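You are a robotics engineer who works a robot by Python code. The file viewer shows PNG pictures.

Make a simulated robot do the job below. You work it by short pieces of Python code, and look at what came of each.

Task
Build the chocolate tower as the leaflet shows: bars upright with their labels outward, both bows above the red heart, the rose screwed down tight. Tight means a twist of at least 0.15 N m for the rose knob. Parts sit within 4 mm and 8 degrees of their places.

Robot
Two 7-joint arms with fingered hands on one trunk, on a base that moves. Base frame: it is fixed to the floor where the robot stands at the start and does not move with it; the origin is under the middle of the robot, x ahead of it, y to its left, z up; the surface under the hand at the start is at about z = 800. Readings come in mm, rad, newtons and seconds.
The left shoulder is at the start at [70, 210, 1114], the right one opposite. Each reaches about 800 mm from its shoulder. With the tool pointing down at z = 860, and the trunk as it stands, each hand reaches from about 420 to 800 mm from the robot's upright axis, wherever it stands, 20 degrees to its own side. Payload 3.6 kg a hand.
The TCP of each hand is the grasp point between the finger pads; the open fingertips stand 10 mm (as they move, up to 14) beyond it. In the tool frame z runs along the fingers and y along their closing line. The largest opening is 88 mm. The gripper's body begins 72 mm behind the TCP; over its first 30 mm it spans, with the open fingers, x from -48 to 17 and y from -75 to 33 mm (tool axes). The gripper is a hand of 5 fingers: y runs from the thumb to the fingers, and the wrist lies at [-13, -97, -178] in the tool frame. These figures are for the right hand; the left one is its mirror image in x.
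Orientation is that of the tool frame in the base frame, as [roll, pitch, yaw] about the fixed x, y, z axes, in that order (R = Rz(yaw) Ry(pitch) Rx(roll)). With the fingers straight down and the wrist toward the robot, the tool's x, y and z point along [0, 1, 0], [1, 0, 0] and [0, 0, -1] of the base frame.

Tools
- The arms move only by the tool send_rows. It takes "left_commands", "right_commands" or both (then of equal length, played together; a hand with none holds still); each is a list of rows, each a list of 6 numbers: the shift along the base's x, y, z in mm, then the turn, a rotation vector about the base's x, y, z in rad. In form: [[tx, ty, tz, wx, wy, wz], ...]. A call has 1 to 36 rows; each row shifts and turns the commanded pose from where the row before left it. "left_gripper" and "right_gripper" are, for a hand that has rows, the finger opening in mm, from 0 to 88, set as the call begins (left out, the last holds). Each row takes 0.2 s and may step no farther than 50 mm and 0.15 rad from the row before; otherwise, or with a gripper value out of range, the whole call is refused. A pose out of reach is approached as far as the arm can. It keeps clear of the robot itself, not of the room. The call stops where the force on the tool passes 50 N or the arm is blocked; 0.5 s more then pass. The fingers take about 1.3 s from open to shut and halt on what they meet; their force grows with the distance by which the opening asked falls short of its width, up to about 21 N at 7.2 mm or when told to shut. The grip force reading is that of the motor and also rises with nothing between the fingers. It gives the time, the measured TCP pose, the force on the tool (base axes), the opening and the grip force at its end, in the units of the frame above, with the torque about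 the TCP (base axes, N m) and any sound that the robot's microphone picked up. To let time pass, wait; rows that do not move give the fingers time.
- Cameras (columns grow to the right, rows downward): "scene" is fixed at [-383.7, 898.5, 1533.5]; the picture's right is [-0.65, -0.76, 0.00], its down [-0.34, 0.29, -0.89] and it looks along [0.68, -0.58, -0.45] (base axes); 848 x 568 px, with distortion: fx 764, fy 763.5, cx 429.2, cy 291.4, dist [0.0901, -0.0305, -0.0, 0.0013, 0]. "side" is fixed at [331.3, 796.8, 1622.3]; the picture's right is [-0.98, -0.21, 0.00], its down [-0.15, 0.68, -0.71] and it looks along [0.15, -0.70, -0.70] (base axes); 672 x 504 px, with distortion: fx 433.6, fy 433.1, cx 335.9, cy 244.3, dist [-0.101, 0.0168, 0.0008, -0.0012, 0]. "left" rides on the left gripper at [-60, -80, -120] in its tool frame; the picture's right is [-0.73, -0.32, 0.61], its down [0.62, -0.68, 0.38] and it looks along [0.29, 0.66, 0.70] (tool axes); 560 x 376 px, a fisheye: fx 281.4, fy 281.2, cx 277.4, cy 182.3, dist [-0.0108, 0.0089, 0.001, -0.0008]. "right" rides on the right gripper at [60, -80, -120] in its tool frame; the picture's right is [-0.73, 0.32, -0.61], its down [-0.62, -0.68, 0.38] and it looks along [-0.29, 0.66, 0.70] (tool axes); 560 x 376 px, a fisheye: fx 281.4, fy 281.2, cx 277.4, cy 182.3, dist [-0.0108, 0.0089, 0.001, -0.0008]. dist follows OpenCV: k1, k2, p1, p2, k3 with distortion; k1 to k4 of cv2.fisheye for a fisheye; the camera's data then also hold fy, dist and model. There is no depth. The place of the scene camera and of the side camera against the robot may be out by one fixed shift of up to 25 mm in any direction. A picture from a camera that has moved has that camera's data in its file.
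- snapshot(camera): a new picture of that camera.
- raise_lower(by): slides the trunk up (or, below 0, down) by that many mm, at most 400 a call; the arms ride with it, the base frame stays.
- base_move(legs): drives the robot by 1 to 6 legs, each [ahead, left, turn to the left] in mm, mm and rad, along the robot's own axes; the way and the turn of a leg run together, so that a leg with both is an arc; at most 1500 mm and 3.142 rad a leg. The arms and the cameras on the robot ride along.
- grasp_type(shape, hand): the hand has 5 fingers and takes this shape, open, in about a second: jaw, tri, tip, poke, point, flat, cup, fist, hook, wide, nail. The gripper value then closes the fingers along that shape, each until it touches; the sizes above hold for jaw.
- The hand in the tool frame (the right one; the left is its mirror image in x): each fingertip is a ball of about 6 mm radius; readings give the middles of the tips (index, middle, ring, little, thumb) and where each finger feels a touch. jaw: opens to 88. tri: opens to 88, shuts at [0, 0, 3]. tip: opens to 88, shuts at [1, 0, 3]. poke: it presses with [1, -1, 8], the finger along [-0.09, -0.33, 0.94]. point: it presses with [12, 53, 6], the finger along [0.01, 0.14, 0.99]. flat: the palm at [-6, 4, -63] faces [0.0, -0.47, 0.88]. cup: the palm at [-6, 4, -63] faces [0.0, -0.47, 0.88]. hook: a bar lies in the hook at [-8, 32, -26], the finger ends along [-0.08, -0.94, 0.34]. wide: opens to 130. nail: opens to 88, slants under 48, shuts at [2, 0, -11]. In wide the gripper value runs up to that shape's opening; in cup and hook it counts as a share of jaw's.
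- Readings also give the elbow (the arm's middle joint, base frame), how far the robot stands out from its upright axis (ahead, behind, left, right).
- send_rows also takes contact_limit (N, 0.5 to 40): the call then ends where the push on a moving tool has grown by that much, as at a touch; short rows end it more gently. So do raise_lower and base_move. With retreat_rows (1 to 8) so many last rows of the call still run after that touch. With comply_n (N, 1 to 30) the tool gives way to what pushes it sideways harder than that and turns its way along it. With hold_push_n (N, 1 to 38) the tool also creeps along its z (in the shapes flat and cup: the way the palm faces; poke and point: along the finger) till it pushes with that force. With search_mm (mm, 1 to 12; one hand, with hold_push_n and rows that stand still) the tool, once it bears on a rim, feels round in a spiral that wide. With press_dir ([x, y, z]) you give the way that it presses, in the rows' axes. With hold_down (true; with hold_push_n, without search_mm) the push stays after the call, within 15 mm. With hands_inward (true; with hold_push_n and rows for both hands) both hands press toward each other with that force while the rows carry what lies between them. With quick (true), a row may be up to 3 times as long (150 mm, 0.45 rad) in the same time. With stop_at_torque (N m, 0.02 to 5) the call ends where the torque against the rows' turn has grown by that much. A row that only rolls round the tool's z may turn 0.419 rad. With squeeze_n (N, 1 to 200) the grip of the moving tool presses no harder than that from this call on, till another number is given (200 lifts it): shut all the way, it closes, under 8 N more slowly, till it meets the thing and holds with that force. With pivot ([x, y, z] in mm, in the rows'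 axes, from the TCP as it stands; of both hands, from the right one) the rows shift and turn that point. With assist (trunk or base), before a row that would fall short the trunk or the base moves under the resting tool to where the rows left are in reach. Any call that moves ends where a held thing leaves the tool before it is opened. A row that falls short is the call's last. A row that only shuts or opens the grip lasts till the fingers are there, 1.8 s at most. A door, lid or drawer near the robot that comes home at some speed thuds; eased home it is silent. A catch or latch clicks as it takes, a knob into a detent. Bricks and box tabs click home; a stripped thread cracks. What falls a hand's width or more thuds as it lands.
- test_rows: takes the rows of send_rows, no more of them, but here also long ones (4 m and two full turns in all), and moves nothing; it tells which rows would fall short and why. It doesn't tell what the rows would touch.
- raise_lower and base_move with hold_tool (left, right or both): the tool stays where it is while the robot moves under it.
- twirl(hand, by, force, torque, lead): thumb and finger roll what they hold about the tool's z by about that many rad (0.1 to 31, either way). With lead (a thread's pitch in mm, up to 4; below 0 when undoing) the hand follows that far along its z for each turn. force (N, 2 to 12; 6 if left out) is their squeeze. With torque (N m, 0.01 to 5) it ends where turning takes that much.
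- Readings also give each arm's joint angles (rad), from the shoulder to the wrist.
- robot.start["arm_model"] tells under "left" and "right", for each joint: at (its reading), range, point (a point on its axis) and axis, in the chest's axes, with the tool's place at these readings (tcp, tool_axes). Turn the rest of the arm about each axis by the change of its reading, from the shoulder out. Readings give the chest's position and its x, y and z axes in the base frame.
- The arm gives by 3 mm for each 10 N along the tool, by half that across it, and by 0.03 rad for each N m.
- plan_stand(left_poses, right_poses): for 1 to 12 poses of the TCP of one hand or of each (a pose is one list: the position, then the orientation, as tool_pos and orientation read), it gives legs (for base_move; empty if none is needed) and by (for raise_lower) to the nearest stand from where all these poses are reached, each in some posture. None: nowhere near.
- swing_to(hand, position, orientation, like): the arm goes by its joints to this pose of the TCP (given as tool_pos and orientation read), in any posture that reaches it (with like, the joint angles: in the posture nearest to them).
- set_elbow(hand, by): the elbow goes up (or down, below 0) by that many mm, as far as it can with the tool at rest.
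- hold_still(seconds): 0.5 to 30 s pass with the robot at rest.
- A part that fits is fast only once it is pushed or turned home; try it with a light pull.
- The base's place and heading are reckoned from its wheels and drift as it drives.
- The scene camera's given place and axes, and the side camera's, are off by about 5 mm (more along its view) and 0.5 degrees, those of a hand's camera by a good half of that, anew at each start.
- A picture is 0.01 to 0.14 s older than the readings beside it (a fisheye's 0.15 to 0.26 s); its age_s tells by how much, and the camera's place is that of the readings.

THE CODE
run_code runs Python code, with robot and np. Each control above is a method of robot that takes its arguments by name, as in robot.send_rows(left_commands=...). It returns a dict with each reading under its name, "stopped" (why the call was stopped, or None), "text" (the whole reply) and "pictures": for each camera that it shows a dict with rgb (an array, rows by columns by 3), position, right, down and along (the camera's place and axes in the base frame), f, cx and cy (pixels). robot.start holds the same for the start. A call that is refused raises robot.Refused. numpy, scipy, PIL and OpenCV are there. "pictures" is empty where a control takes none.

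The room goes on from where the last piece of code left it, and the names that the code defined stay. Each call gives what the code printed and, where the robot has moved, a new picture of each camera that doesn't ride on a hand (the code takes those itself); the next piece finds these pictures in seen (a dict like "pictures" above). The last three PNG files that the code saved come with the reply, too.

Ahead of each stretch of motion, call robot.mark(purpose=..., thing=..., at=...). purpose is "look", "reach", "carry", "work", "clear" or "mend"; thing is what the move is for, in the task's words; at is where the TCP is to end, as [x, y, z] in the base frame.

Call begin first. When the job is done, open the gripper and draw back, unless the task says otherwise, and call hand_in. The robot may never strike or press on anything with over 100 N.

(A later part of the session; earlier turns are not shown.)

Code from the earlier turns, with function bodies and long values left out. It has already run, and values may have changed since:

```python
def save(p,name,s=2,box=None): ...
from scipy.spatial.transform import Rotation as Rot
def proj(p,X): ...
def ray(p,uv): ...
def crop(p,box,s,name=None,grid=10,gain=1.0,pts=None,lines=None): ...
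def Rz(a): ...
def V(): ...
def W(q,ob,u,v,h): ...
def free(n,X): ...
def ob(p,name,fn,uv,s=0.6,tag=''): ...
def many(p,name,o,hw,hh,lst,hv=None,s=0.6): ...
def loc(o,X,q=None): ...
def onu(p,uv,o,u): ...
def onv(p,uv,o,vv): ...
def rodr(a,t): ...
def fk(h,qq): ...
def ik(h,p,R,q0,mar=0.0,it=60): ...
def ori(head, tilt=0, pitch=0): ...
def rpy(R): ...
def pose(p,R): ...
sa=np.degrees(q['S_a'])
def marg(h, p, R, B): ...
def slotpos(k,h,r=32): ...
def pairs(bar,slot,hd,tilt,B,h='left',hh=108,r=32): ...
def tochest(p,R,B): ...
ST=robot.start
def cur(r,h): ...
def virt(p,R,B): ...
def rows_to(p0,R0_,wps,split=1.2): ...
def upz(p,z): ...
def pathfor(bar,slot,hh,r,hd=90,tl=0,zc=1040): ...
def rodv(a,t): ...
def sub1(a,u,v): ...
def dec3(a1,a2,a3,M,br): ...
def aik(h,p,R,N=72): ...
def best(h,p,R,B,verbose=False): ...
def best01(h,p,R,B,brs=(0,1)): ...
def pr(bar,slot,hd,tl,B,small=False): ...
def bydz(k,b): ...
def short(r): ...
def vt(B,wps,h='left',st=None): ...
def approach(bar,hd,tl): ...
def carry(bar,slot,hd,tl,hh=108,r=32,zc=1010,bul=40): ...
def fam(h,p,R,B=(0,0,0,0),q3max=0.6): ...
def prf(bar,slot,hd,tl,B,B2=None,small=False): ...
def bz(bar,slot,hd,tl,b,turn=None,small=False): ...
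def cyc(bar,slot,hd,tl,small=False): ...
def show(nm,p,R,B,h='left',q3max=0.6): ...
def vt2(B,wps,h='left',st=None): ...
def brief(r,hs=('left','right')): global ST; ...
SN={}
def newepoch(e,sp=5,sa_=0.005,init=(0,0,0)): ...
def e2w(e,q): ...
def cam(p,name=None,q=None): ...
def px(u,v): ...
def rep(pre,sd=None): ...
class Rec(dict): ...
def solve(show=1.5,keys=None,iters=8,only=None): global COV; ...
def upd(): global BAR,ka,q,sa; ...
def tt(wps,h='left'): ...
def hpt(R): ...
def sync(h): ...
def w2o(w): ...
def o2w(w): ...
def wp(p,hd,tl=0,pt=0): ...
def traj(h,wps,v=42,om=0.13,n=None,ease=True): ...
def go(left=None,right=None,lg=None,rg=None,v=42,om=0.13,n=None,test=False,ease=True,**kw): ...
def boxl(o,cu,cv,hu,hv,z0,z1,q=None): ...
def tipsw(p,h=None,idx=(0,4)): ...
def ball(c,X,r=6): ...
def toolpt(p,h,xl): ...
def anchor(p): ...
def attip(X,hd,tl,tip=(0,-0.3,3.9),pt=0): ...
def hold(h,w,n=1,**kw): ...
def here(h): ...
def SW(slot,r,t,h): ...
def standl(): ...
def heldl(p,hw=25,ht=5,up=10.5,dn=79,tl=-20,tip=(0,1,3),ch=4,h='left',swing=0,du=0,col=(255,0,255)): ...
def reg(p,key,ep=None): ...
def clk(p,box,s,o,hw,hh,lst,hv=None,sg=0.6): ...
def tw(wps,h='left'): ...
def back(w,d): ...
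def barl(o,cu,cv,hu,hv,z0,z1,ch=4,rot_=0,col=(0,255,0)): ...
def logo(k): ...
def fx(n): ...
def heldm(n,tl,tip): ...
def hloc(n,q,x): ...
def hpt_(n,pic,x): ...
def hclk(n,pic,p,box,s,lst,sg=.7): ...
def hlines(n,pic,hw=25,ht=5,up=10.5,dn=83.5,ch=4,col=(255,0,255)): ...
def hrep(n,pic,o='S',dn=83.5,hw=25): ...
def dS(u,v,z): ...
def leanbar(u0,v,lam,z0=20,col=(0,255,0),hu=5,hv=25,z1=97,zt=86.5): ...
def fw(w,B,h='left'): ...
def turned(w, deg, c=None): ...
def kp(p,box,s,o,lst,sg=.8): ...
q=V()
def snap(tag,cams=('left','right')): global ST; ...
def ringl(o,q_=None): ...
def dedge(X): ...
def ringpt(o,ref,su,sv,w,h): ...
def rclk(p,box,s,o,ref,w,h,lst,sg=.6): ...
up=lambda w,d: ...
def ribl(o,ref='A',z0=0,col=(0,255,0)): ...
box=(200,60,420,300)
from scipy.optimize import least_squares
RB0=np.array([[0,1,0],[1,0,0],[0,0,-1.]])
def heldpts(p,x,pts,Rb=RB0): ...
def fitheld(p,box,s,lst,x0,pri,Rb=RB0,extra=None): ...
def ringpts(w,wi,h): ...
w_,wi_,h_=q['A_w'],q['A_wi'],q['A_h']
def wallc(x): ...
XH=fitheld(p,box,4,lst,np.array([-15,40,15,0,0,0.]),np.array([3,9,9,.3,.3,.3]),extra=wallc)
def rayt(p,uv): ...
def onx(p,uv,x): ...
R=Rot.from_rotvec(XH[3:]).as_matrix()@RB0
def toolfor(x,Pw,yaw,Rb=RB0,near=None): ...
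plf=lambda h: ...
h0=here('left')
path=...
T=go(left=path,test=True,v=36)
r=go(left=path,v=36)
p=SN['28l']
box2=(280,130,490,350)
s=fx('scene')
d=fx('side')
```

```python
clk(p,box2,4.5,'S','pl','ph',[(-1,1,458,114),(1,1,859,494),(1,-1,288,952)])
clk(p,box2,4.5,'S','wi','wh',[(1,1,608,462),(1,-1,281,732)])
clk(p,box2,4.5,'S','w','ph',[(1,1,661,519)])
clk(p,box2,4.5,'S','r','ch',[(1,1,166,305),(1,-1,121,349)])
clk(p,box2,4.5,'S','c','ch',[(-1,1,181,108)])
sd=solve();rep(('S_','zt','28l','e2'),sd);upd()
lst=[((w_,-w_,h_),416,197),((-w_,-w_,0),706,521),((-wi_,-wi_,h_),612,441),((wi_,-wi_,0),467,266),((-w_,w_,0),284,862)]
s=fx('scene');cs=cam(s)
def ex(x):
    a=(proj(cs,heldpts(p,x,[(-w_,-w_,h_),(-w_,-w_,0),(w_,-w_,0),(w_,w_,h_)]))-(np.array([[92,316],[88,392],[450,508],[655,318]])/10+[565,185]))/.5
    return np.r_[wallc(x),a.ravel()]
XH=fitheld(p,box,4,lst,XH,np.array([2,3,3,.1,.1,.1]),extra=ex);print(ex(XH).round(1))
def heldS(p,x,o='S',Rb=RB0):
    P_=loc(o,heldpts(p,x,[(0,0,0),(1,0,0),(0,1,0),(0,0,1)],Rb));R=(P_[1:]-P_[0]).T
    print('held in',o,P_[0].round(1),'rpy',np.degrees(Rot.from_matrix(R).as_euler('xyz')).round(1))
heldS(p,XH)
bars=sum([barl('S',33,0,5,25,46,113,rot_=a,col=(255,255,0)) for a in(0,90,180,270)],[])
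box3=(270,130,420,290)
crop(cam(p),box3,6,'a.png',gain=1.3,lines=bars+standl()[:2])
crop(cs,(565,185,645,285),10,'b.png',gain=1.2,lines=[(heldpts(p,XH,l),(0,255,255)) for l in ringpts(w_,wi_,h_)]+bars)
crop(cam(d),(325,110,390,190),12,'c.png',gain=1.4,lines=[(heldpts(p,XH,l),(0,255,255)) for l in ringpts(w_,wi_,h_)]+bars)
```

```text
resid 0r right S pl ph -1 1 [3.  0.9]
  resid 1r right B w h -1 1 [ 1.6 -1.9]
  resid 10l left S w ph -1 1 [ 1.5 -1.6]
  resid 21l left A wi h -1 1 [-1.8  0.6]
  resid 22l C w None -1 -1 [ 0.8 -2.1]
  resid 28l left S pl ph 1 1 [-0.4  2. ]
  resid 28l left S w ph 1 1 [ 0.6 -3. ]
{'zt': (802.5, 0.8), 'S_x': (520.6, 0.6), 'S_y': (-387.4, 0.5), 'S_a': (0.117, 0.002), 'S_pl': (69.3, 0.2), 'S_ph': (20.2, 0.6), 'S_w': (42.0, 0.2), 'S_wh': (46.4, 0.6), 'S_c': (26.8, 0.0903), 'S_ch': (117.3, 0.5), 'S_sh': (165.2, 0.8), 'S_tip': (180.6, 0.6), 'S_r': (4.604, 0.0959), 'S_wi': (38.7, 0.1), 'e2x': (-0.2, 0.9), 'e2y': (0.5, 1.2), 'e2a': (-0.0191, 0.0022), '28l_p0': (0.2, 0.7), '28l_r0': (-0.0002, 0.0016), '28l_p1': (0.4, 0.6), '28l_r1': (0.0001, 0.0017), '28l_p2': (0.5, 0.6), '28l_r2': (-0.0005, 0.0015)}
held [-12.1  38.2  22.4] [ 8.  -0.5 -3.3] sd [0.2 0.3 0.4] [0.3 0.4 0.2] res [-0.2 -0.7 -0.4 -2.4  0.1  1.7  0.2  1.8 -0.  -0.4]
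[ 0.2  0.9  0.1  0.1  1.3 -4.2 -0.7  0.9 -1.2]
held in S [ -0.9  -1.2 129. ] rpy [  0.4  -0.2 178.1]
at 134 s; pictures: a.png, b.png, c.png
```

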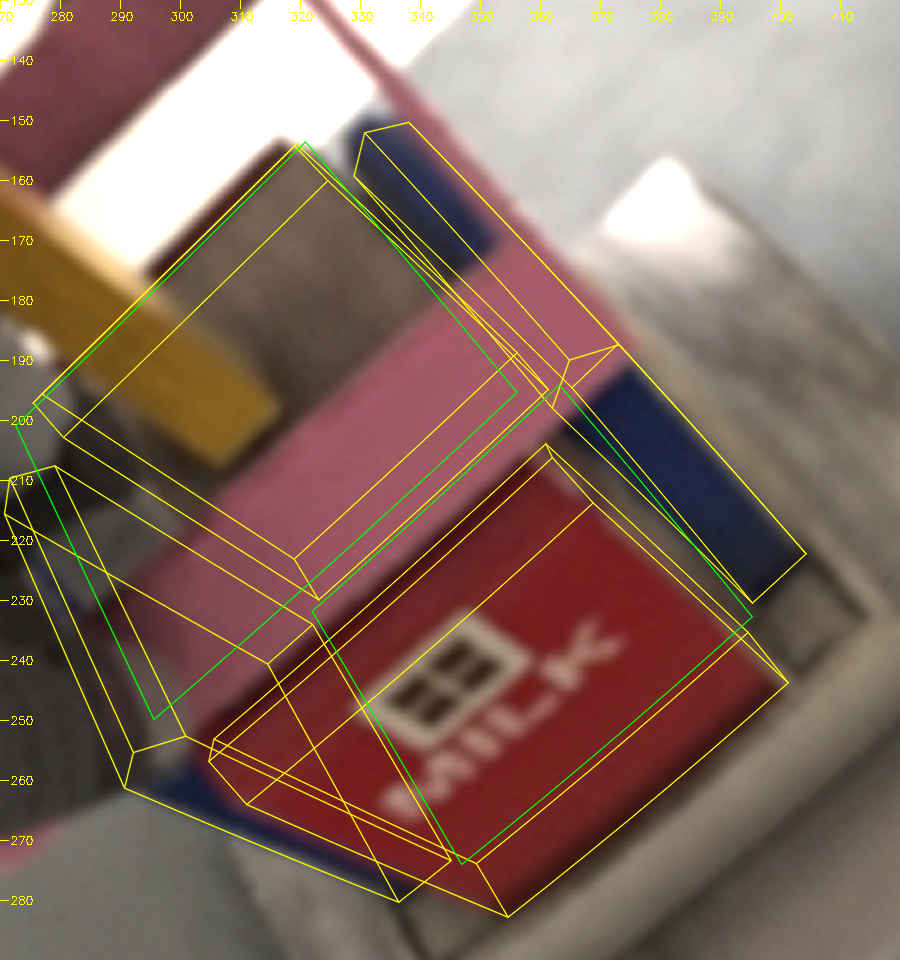

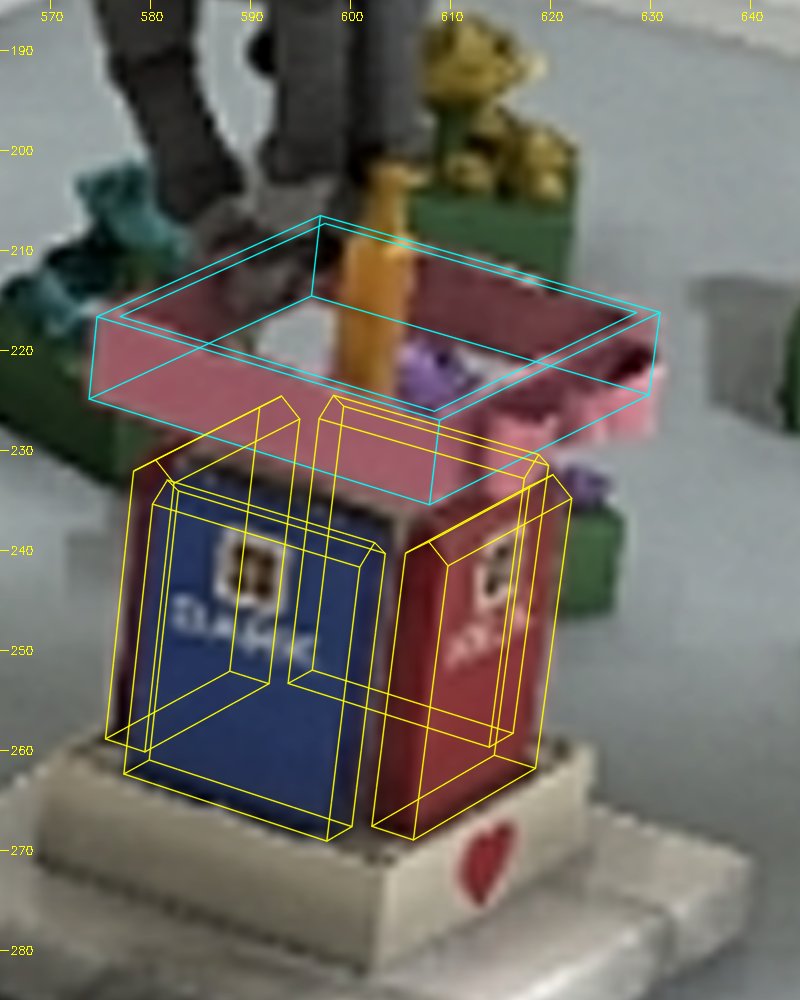

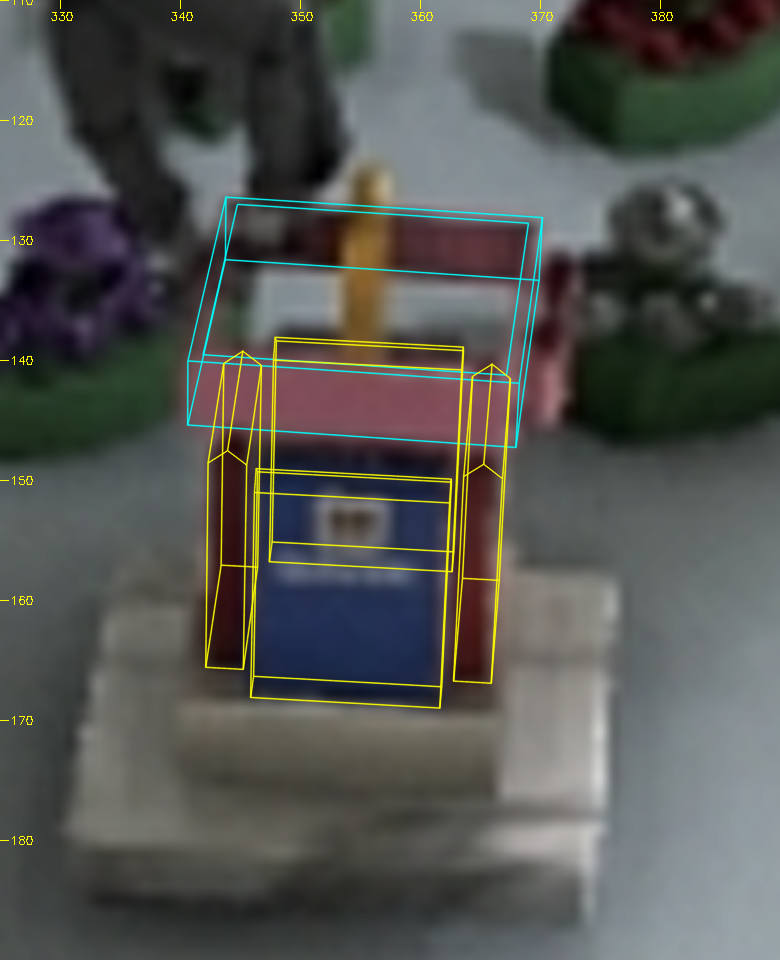

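```python
box4=(250,100,390,290)
crop(cam(p),box4,6,'a.png',gain=1.1)
crop(cam(p),box4,6,'b.png',gain=1.1,lines=[(heldpts(p,XH,l),(0,255,255)) for l in ringpts(w_,wi_,h_)])
```

```text
at 134 s; pictures: a.png, b.png
```

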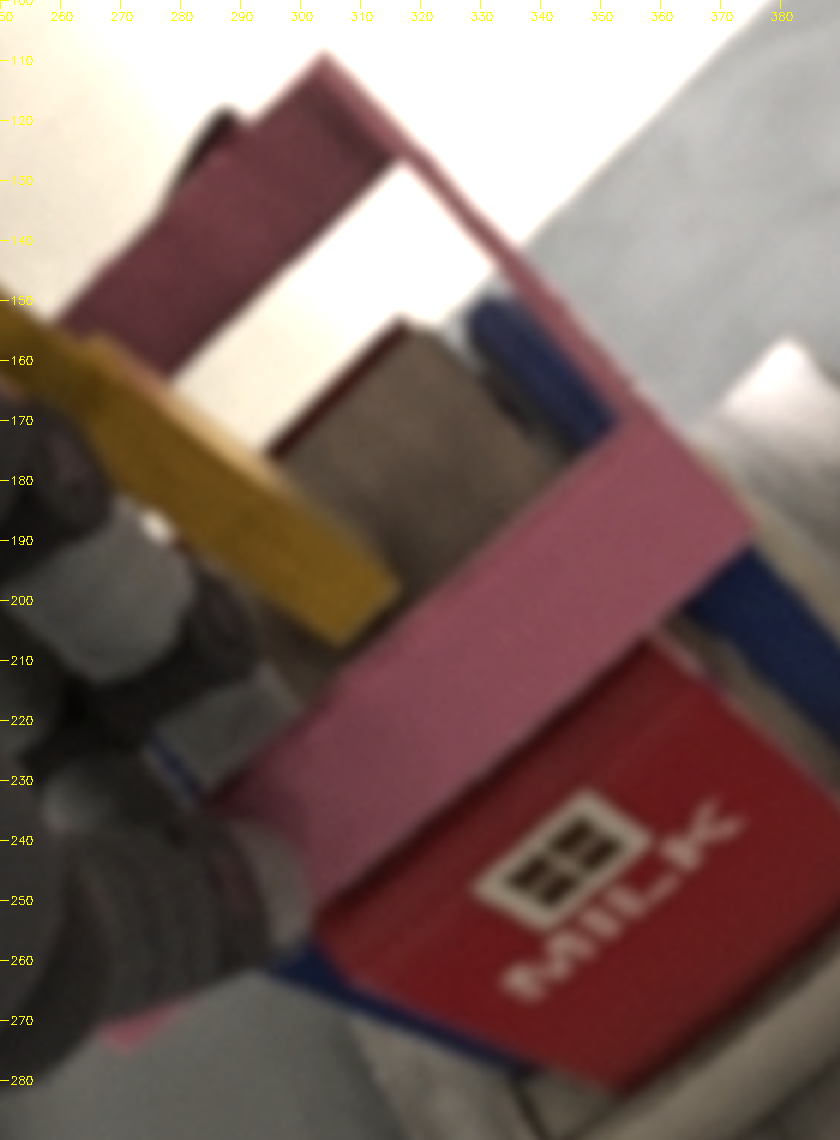

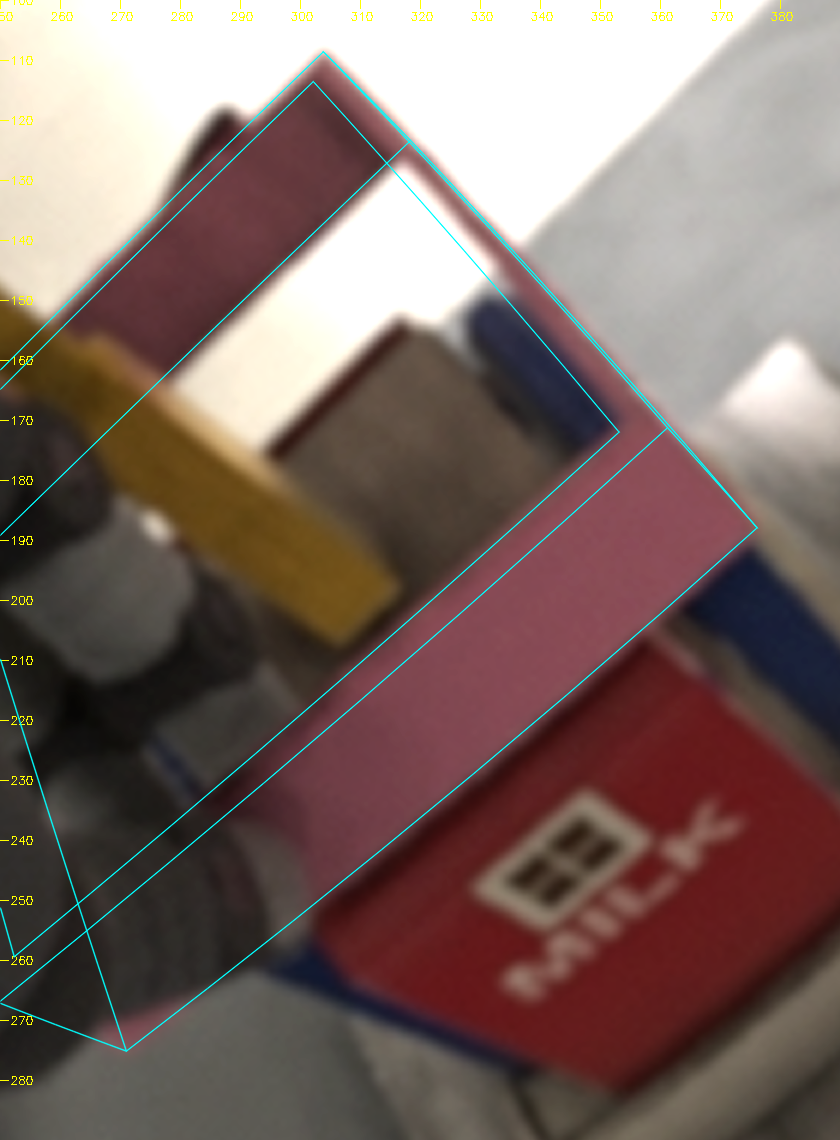

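```python
R=Rot.from_rotvec(XH[3:]).as_matrix()@RB0
print('tips in ribbon',((np.array(ST['left_fingertips'])[[0,1,4]]-XH[:3])@R).round(1))
anchor(p);upd()
print(here('left'),plf(123))
r=go(left=[plf(123),plf(117),plf(110)],v=3.5,om=.02,contact_limit=2.5)
print(r['left_fingertips'])
snap('29',('left',));p=SN['29l']
crop(cam(p),box4,6,'a.png',gain=1.1,lines=[(heldpts(p,XH,l),(0,255,255)) for l in ringpts(w_,wi_,h_)])
heldS(p,XH)
def fixed(n):
    s=dict(robot.snapshot(camera=n)['pictures'][n]);s['name']=n;return s
s=fixed('scene');crop(cam(s),(565,185,645,285),10,'b.png',gain=1.2)
d=fixed('side');crop(cam(d),(325,110,390,190),12,'c.png',gain=1.4)
```

```text
tips in ribbon [[-35.2   6.5  14.2]
 [-35.4  22.8  15. ]
 [-45.2  15.8  15. ]]
anchor shift [-0.38 -1.49  0.31 -0.28 -0.59  0.04]
[ 561.12105605 -399.42113172  948.47589793 -178.53606422    1.1384936
   -8.14194005] [ 5.62167834e+02 -3.96875053e+02  9.42516904e+02 -1.76593877e+02
  7.34463497e-01 -8.00164139e+00]
stopped: None | t 136.4 base [137.3, -199.7, -1.029] chest [138.4, -200.9, 1334.0]
  left [566.3, -387.2, 926.7] [3.0, -0.017, -1.49] F [-0.2, -0.6, -0.3] M [0.0, 0.03, -0.01] w 0.3 gf 10.8 q [0.878, 1.079, -1.405, 1.515, 2.107, -1.225, -1.913]
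   > left_touch: [[-7.9, 1.1, 2.2], [6.9, 1.1, 3.0], -, -, [0.4, -2.3, 3.3]]
   > left joints allow a turn about the tool's z of: [1.745, -1.047]
  err left [ 0.2  2.  -2.8] [-0.25  0.09  0.13] tips [[-7.5, 5.0, 3.5], [1.2, -5.3, 1.4]]
[[-7.5, 5.0, 3.5], [7.4, 3.9, 4.2], [21.5, -4.0, -55.8], [31.0, -4.2, -59.0], [1.2, -5.3, 1.4]]
  pic 29l vs last reading [-1.1 -1.3  0.4]
held in S [ -0.8   0.7 107.6] rpy [ 3.0e-01 -1.0e-01 -1.8e+02]
at 136 s; pictures: scene, side, a.png, b.png, c.png
```

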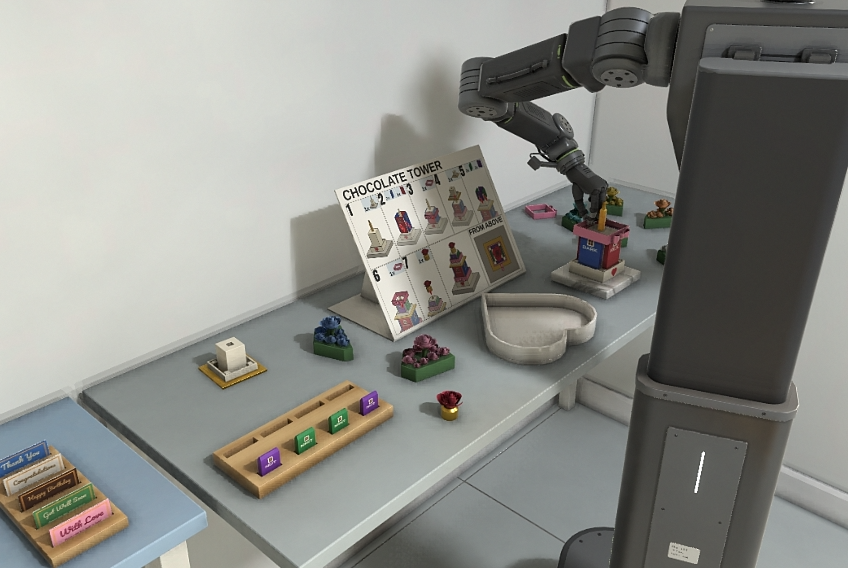

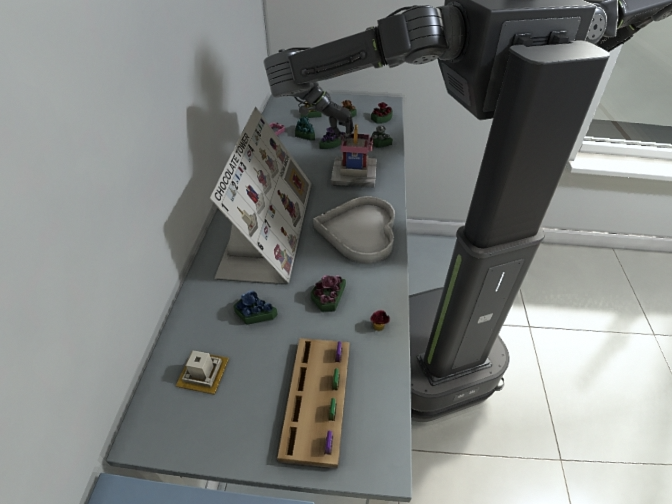

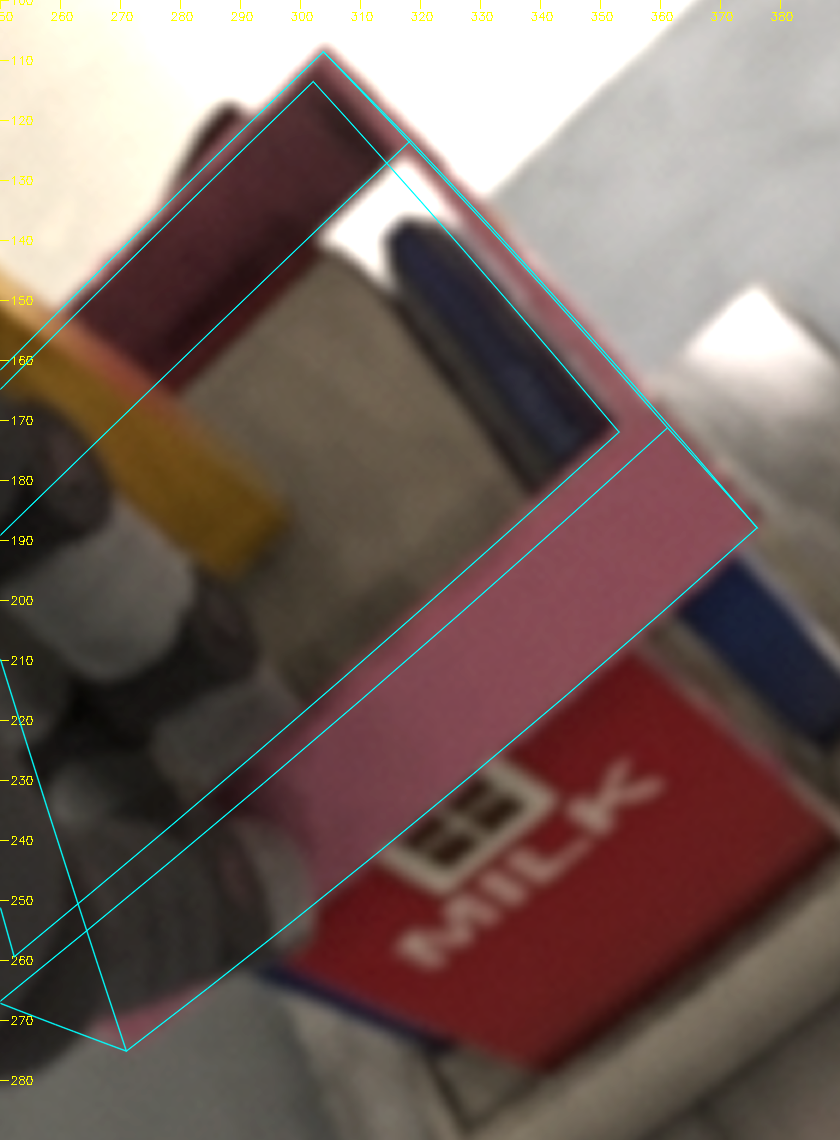

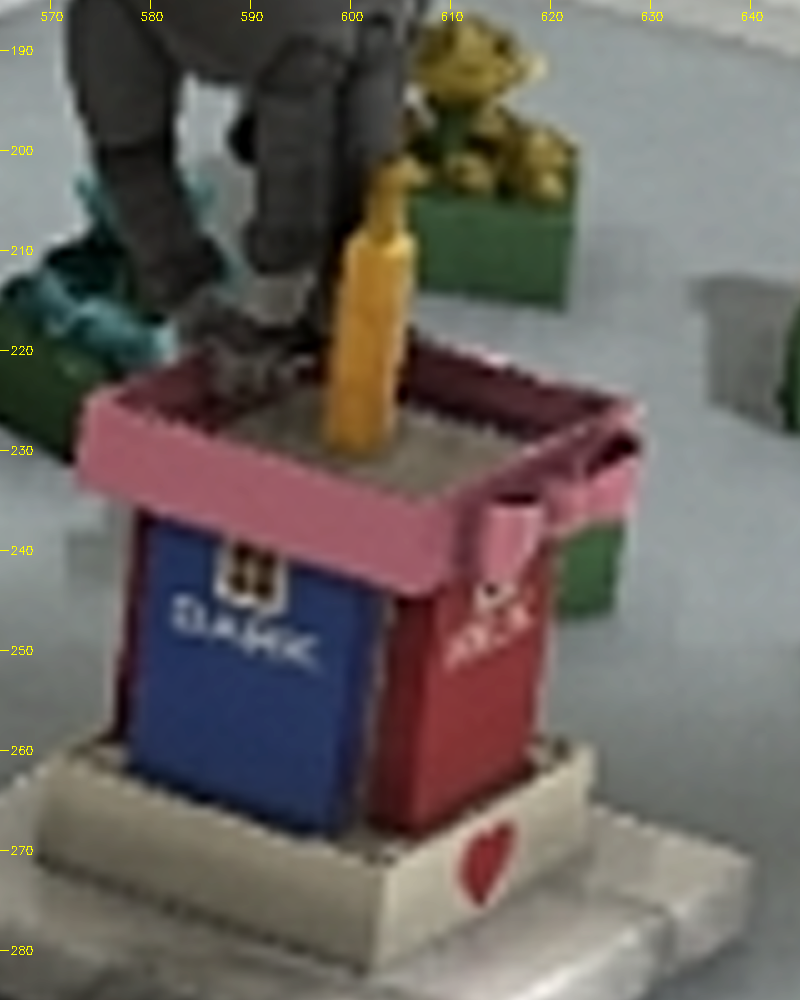

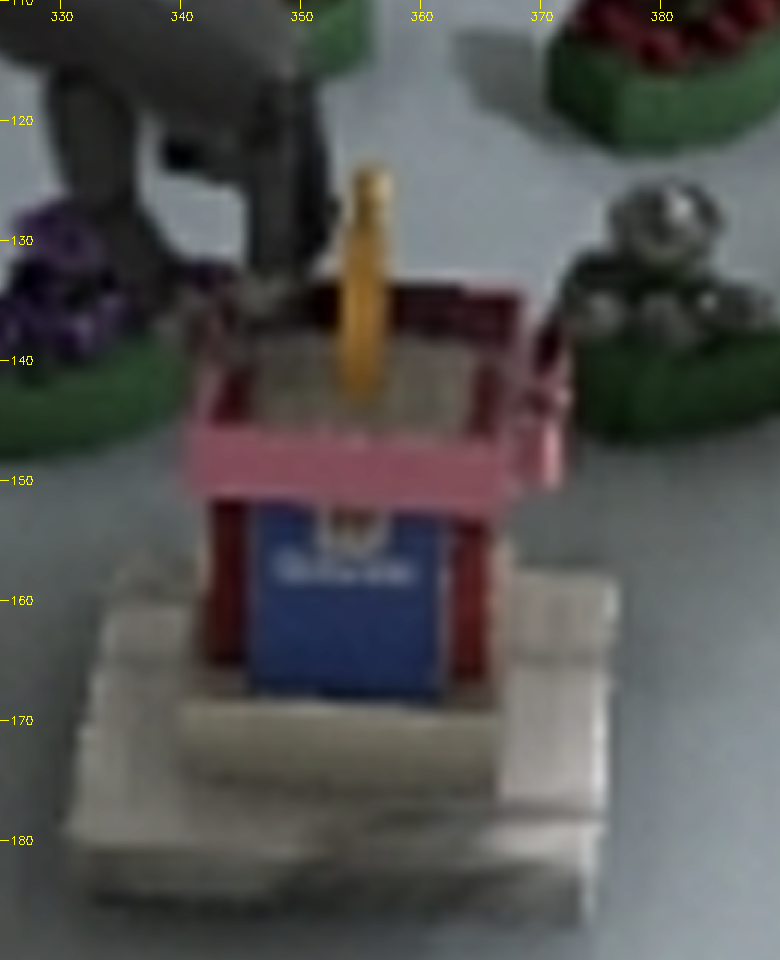

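```python
r=hold('left',8,n=3)
snap('30',('left',));p=SN['30l']
crop(cam(p),(250,100,480,340),4,'a.png',gain=1.1)
s=fixed('scene');crop(cam(s),(565,185,645,285),10,'b.png',gain=1.2)
d=fixed('side');crop(cam(d),(325,110,390,190),12,'c.png',gain=1.4)
```

```text
stopped: None | t 137.9 base [137.2, -199.7, -1.029] chest [138.3, -200.9, 1334.0]
  left [566.2, -387.3, 926.7] [3.0, -0.017, -1.49] F [0.1, -0.7, 0.8] M [-0.01, -0.01, -0.01] w 5.6 gf 0.0 q [0.878, 1.079, -1.405, 1.515, 2.107, -1.225, -1.913]
   > left_mean force: [-0.01, -0.19, -0.21]
   > right_mean force: [-0.07, -0.16, -0.07]
   > left joints allow a turn about the tool's z of: [1.745, -1.047]
  tips [[-7.3, 9.9, 2.3], [0.7, -9.8, 3.0]]
  pic 30l vs last reading [-1.1 -1.3  0.4]
at 139 s; pictures: scene, side, a.png, b.png, c.png
```

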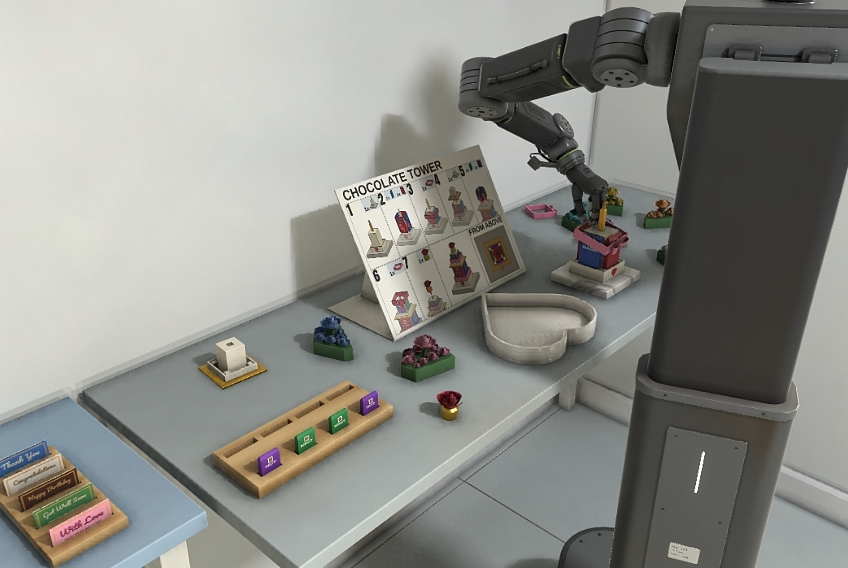

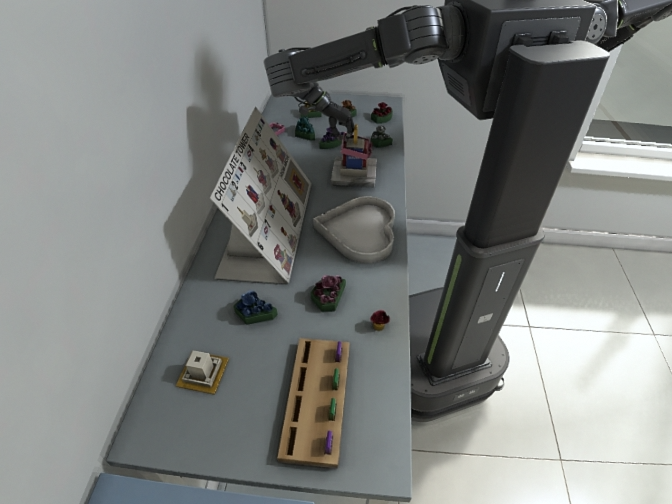

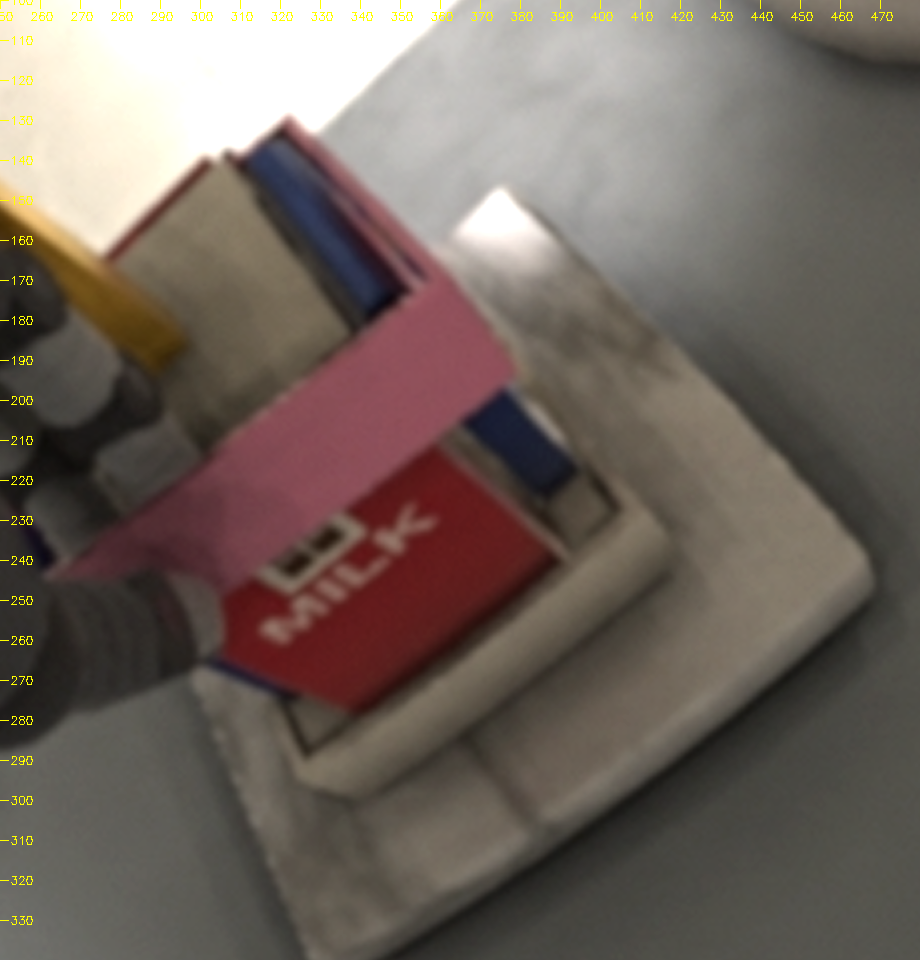

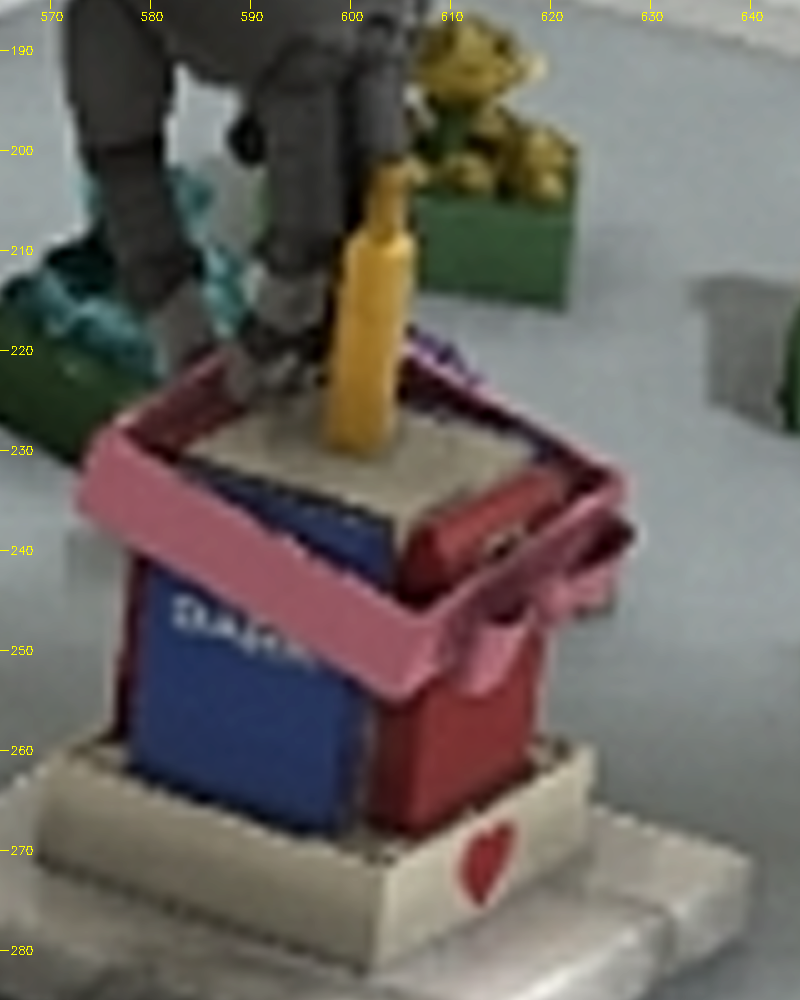

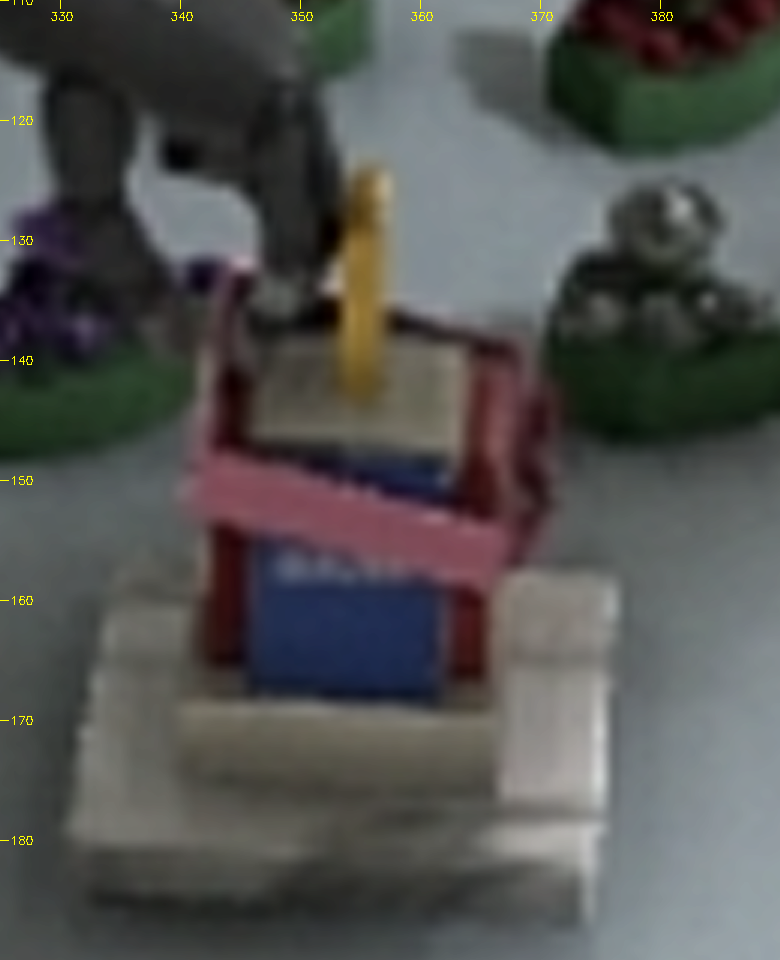

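```python
def objpts(x,pts,o='S',yaw0=180):
    q=V();R=Rot.from_euler('xyz',[x[3],x[4],x[5]]).as_matrix()@Rz(np.radians(yaw0))
    return np.array([W(q,o,*(R@np.array(t,float)+x[:3])) for t in pts])
def fitobj(obs,x0,pri,o='S',yaw0=180):
    def f(x):
        r=[((proj(c,objpts(x,[l[0] for l in L],o,yaw0))-np.array([[l[1]/s_+b[0],l[2]/s_+b[1]] for l in L]))/sg).ravel() for c,b,s_,sg,L in obs]
        return np.concatenate(r+[(x-x0)/pri])
    o_=least_squares(f,x0,loss='soft_l1');sd=np.sqrt(np.diag(np.linalg.inv(o_.jac.T@o_.jac)))
    print('obj',o_.x[:3].round(1),np.degrees(o_.x[3:]).round(1),'sd',sd[:3].round(1),np.degrees(sd[3:]).round(1),'res',o_.fun[:-6].round(1));return o_.x
bx=(250,100,480,340)
clk(p,bx,4,'S','pl','ph',[(-1,1,500,184),(1,1,868,565)])
clk(p,bx,4,'S','wi','wh',[(1,1,618,510),(1,-1,306,757)])
clk(p,bx,4,'S','r','ch',[(1,1,187,345),(1,-1,160,373)][:0])
sd=solve(show=9);rep(('30l',),sd);upd()
obs=[(cam(p),bx,4,.7,[((w_,-w_,h_),289,116),((-w_,-w_,0),521,379),((-wi_,-wi_,h_),427,280)]),
(cam(s),(565,185),10,.7,[((-w_,-w_,h_),108,428),((-w_,-w_,0),74,505),((w_,-w_,0),400,700),((w_,-w_,h_),435,620),((w_,w_,h_),628,470)]),
(cam(d),(325,110),12,.7,[((-w_,-w_,h_),203,448),((-w_,-w_,0),183,508),((w_,-w_,0),492,592),((w_,-w_,h_),508,530),((-w_,w_,h_),232,258)])]
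XO=fitobj(obs,np.array([0,0,96,0,-.25,0.]),np.array([5,5,10,.2,.2,.1]))
L=[(objpts(XO,l),(0,255,255)) for l in ringpts(w_,wi_,h_)]
print(loc('S',objpts(XO,[(-40,v,z) for v in(-40,0,15,40) for z in(h_,0)]+[(40,v,0) for v in(-40,40)])).round(1))
print('tips',loc('S',tipsw(p,idx=(0,1,4))).round(1))
crop(cam(p),bx,4,'a.png',gain=1.1,lines=L,pts=tipsw(p,idx=(0,1,4)))
crop(cam(s),(565,185,645,285),10,'b.png',gain=1.2,lines=L)
```

```text
{'30l_p0': (-0.3, 0.6), '30l_r0': (-0.0004, 0.0017), '30l_p1': (-0.2, 0.6), '30l_r1': (0.0004, 0.0017), '30l_p2': (0.6, 0.7), '30l_r2': (0.0003, 0.0017)}
obj [ 2.5 -1.  99.6] [ -6.9 -14.9   2. ] sd [0.6 0.4 0.8] [1.  0.6 0.5] res [-0.1  0.1 -0.5 -2.8 -0.   1.3 -2.3  0.7 -0.6 -0.4 -0.3 -0.7 -1.7  0.7
  0.5 -0.  -0.   0.6  0.1  0.   0.4 -0.2  1.   0.7 -0.5 -0.2]
[[ 36.1  42.2 123.2]
 [ 41.   40.1 105.3]
 [ 36.3   2.5 127.8]
 [ 41.2   0.4 109.9]
 [ 36.4 -12.4 129.5]
 [ 41.2 -14.5 111.6]
 [ 36.5 -37.3 132.4]
 [ 41.4 -39.3 114.5]
 [-36.3  37.4  84.7]
 [-35.9 -42.1  93.9]]
tips [[ 29.2  -5.9 124.3]
 [ 29.8 -20.2 122.6]
 [ 48.1 -15.  121. ]]
at 139 s; pictures: a.png, b.png
```

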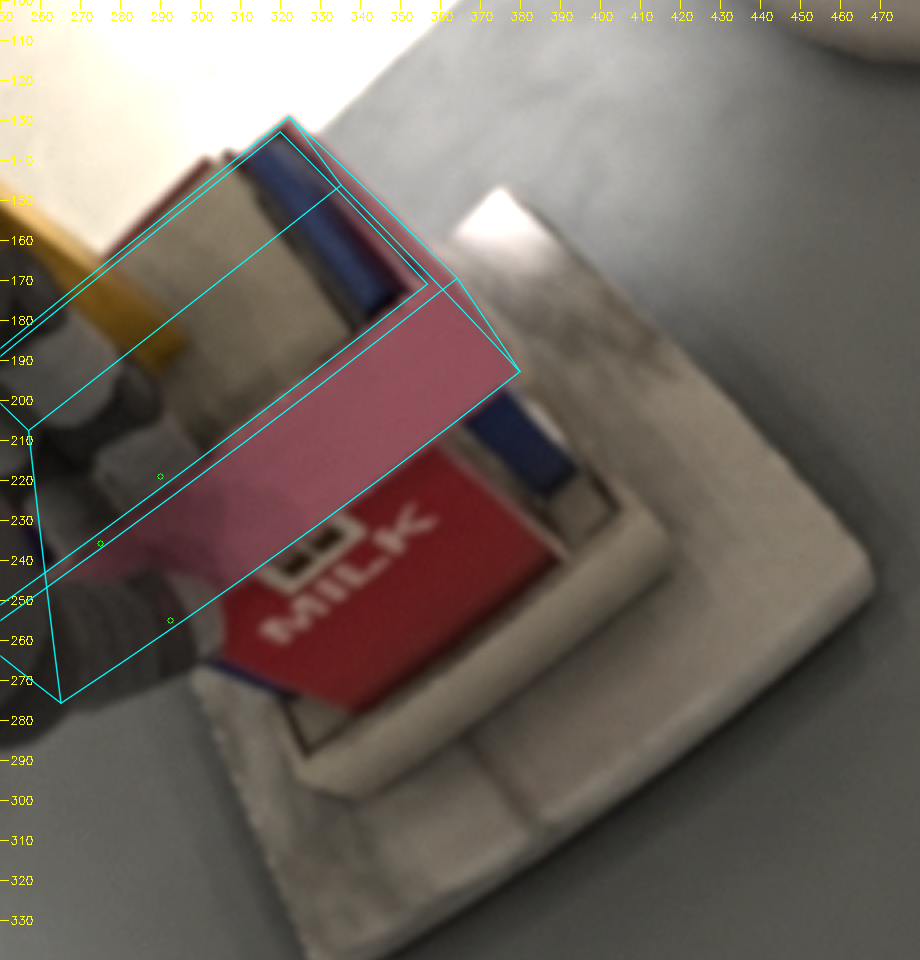

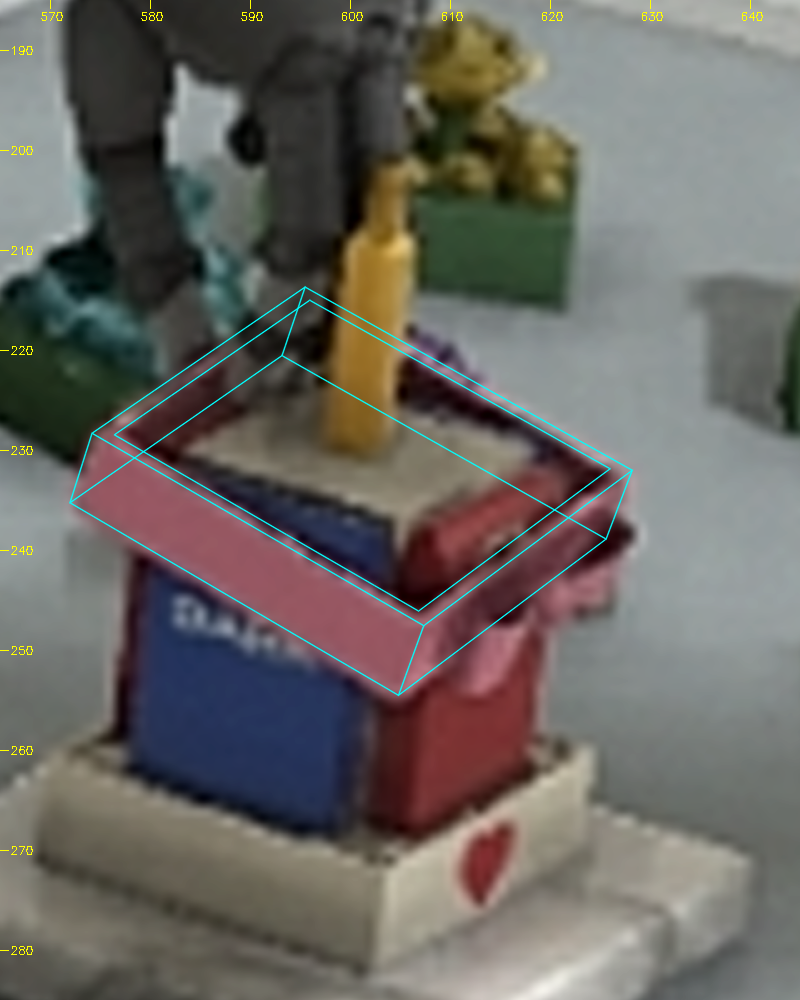

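```python
anchor(p);upd()
tp=(0,9.9,2.7);hd=sa-180
f=lambda u,z,pt,v=-13: attip(W(q,'S',u,v,z),hd,0,tip=tp,pt=pt)
print(here('left'),f(29.5,123.5,-8))
path=[f(28.8,131,-9),f(31,139,-13),f(37,140.5,-17),f(38,135,-18),f(40,127,-18),f(43,118,-18),f(43.8,107,-18)]
robot.mark(purpose='mend',thing='big ribbon',at=[round(float(x),1) for x in w2o(path[-1])[:3]])
r=go(left=path,v=4.5,om=.05,contact_limit=3)
snap('31',('left',));p=SN['31l']
crop(cam(p),(250,100,480,340),4,'a.png',gain=1.1)
s=fixed('scene');crop(cam(s),(565,185,645,285),10,'b.png',gain=1.2)
d=fixed('side');crop(cam(d),(325,110,390,190),12,'c.png',gain=1.4)
print('tips',loc('S',tipsw(p,idx=(0,1,4))).round(1))
```

```text
anchor shift [-1.39  0.37 -1.75  0.03  0.3  -0.09]
[ 560.71669972 -396.50276825  927.7668164  -176.56525171    1.035611
   -8.09110082] [ 561.5188608  -395.66997228  927.19263265 -173.29572215    0.
   -8.        ]
stopped: stopped in row 15 (left hand): the force on the tool changed by as much as was asked; the commanded pose now lies on the row's line, as far along as the tool got | t 143.0 base [137.3, -199.7, -1.029] chest [138.8, -202.1, 1334.5]
  left [581.2, -386.5, 911.3] [2.834, 0.002, -1.432] F [-0.3, 0.2, 1.0] M [0.0, 0.01, 0.01] w 7.8 gf 0.1 q [0.827, 1.002, -1.386, 1.25, 2.297, -1.354, -2.089]
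   > left_touch: [-, [7.0, 22.0, 1.6], -, -, -]
   > left joints allow a turn about the tool's z of: [1.047, -1.396]
   > stopped in row 15 (left hand): the force on the tool changed by as much as was asked; the commanded pose now lies on the row's line, as far along as the tool got
  pic 31l vs last reading [-0.5  0.8  0.8]
tips [[ 44.9  -4.7 109.7]
 [ 46.2 -19.  109.7]
 [ 65.1 -12.3 103.3]]
at 143 s; pictures: scene, side, a.png, b.png, c.png
```

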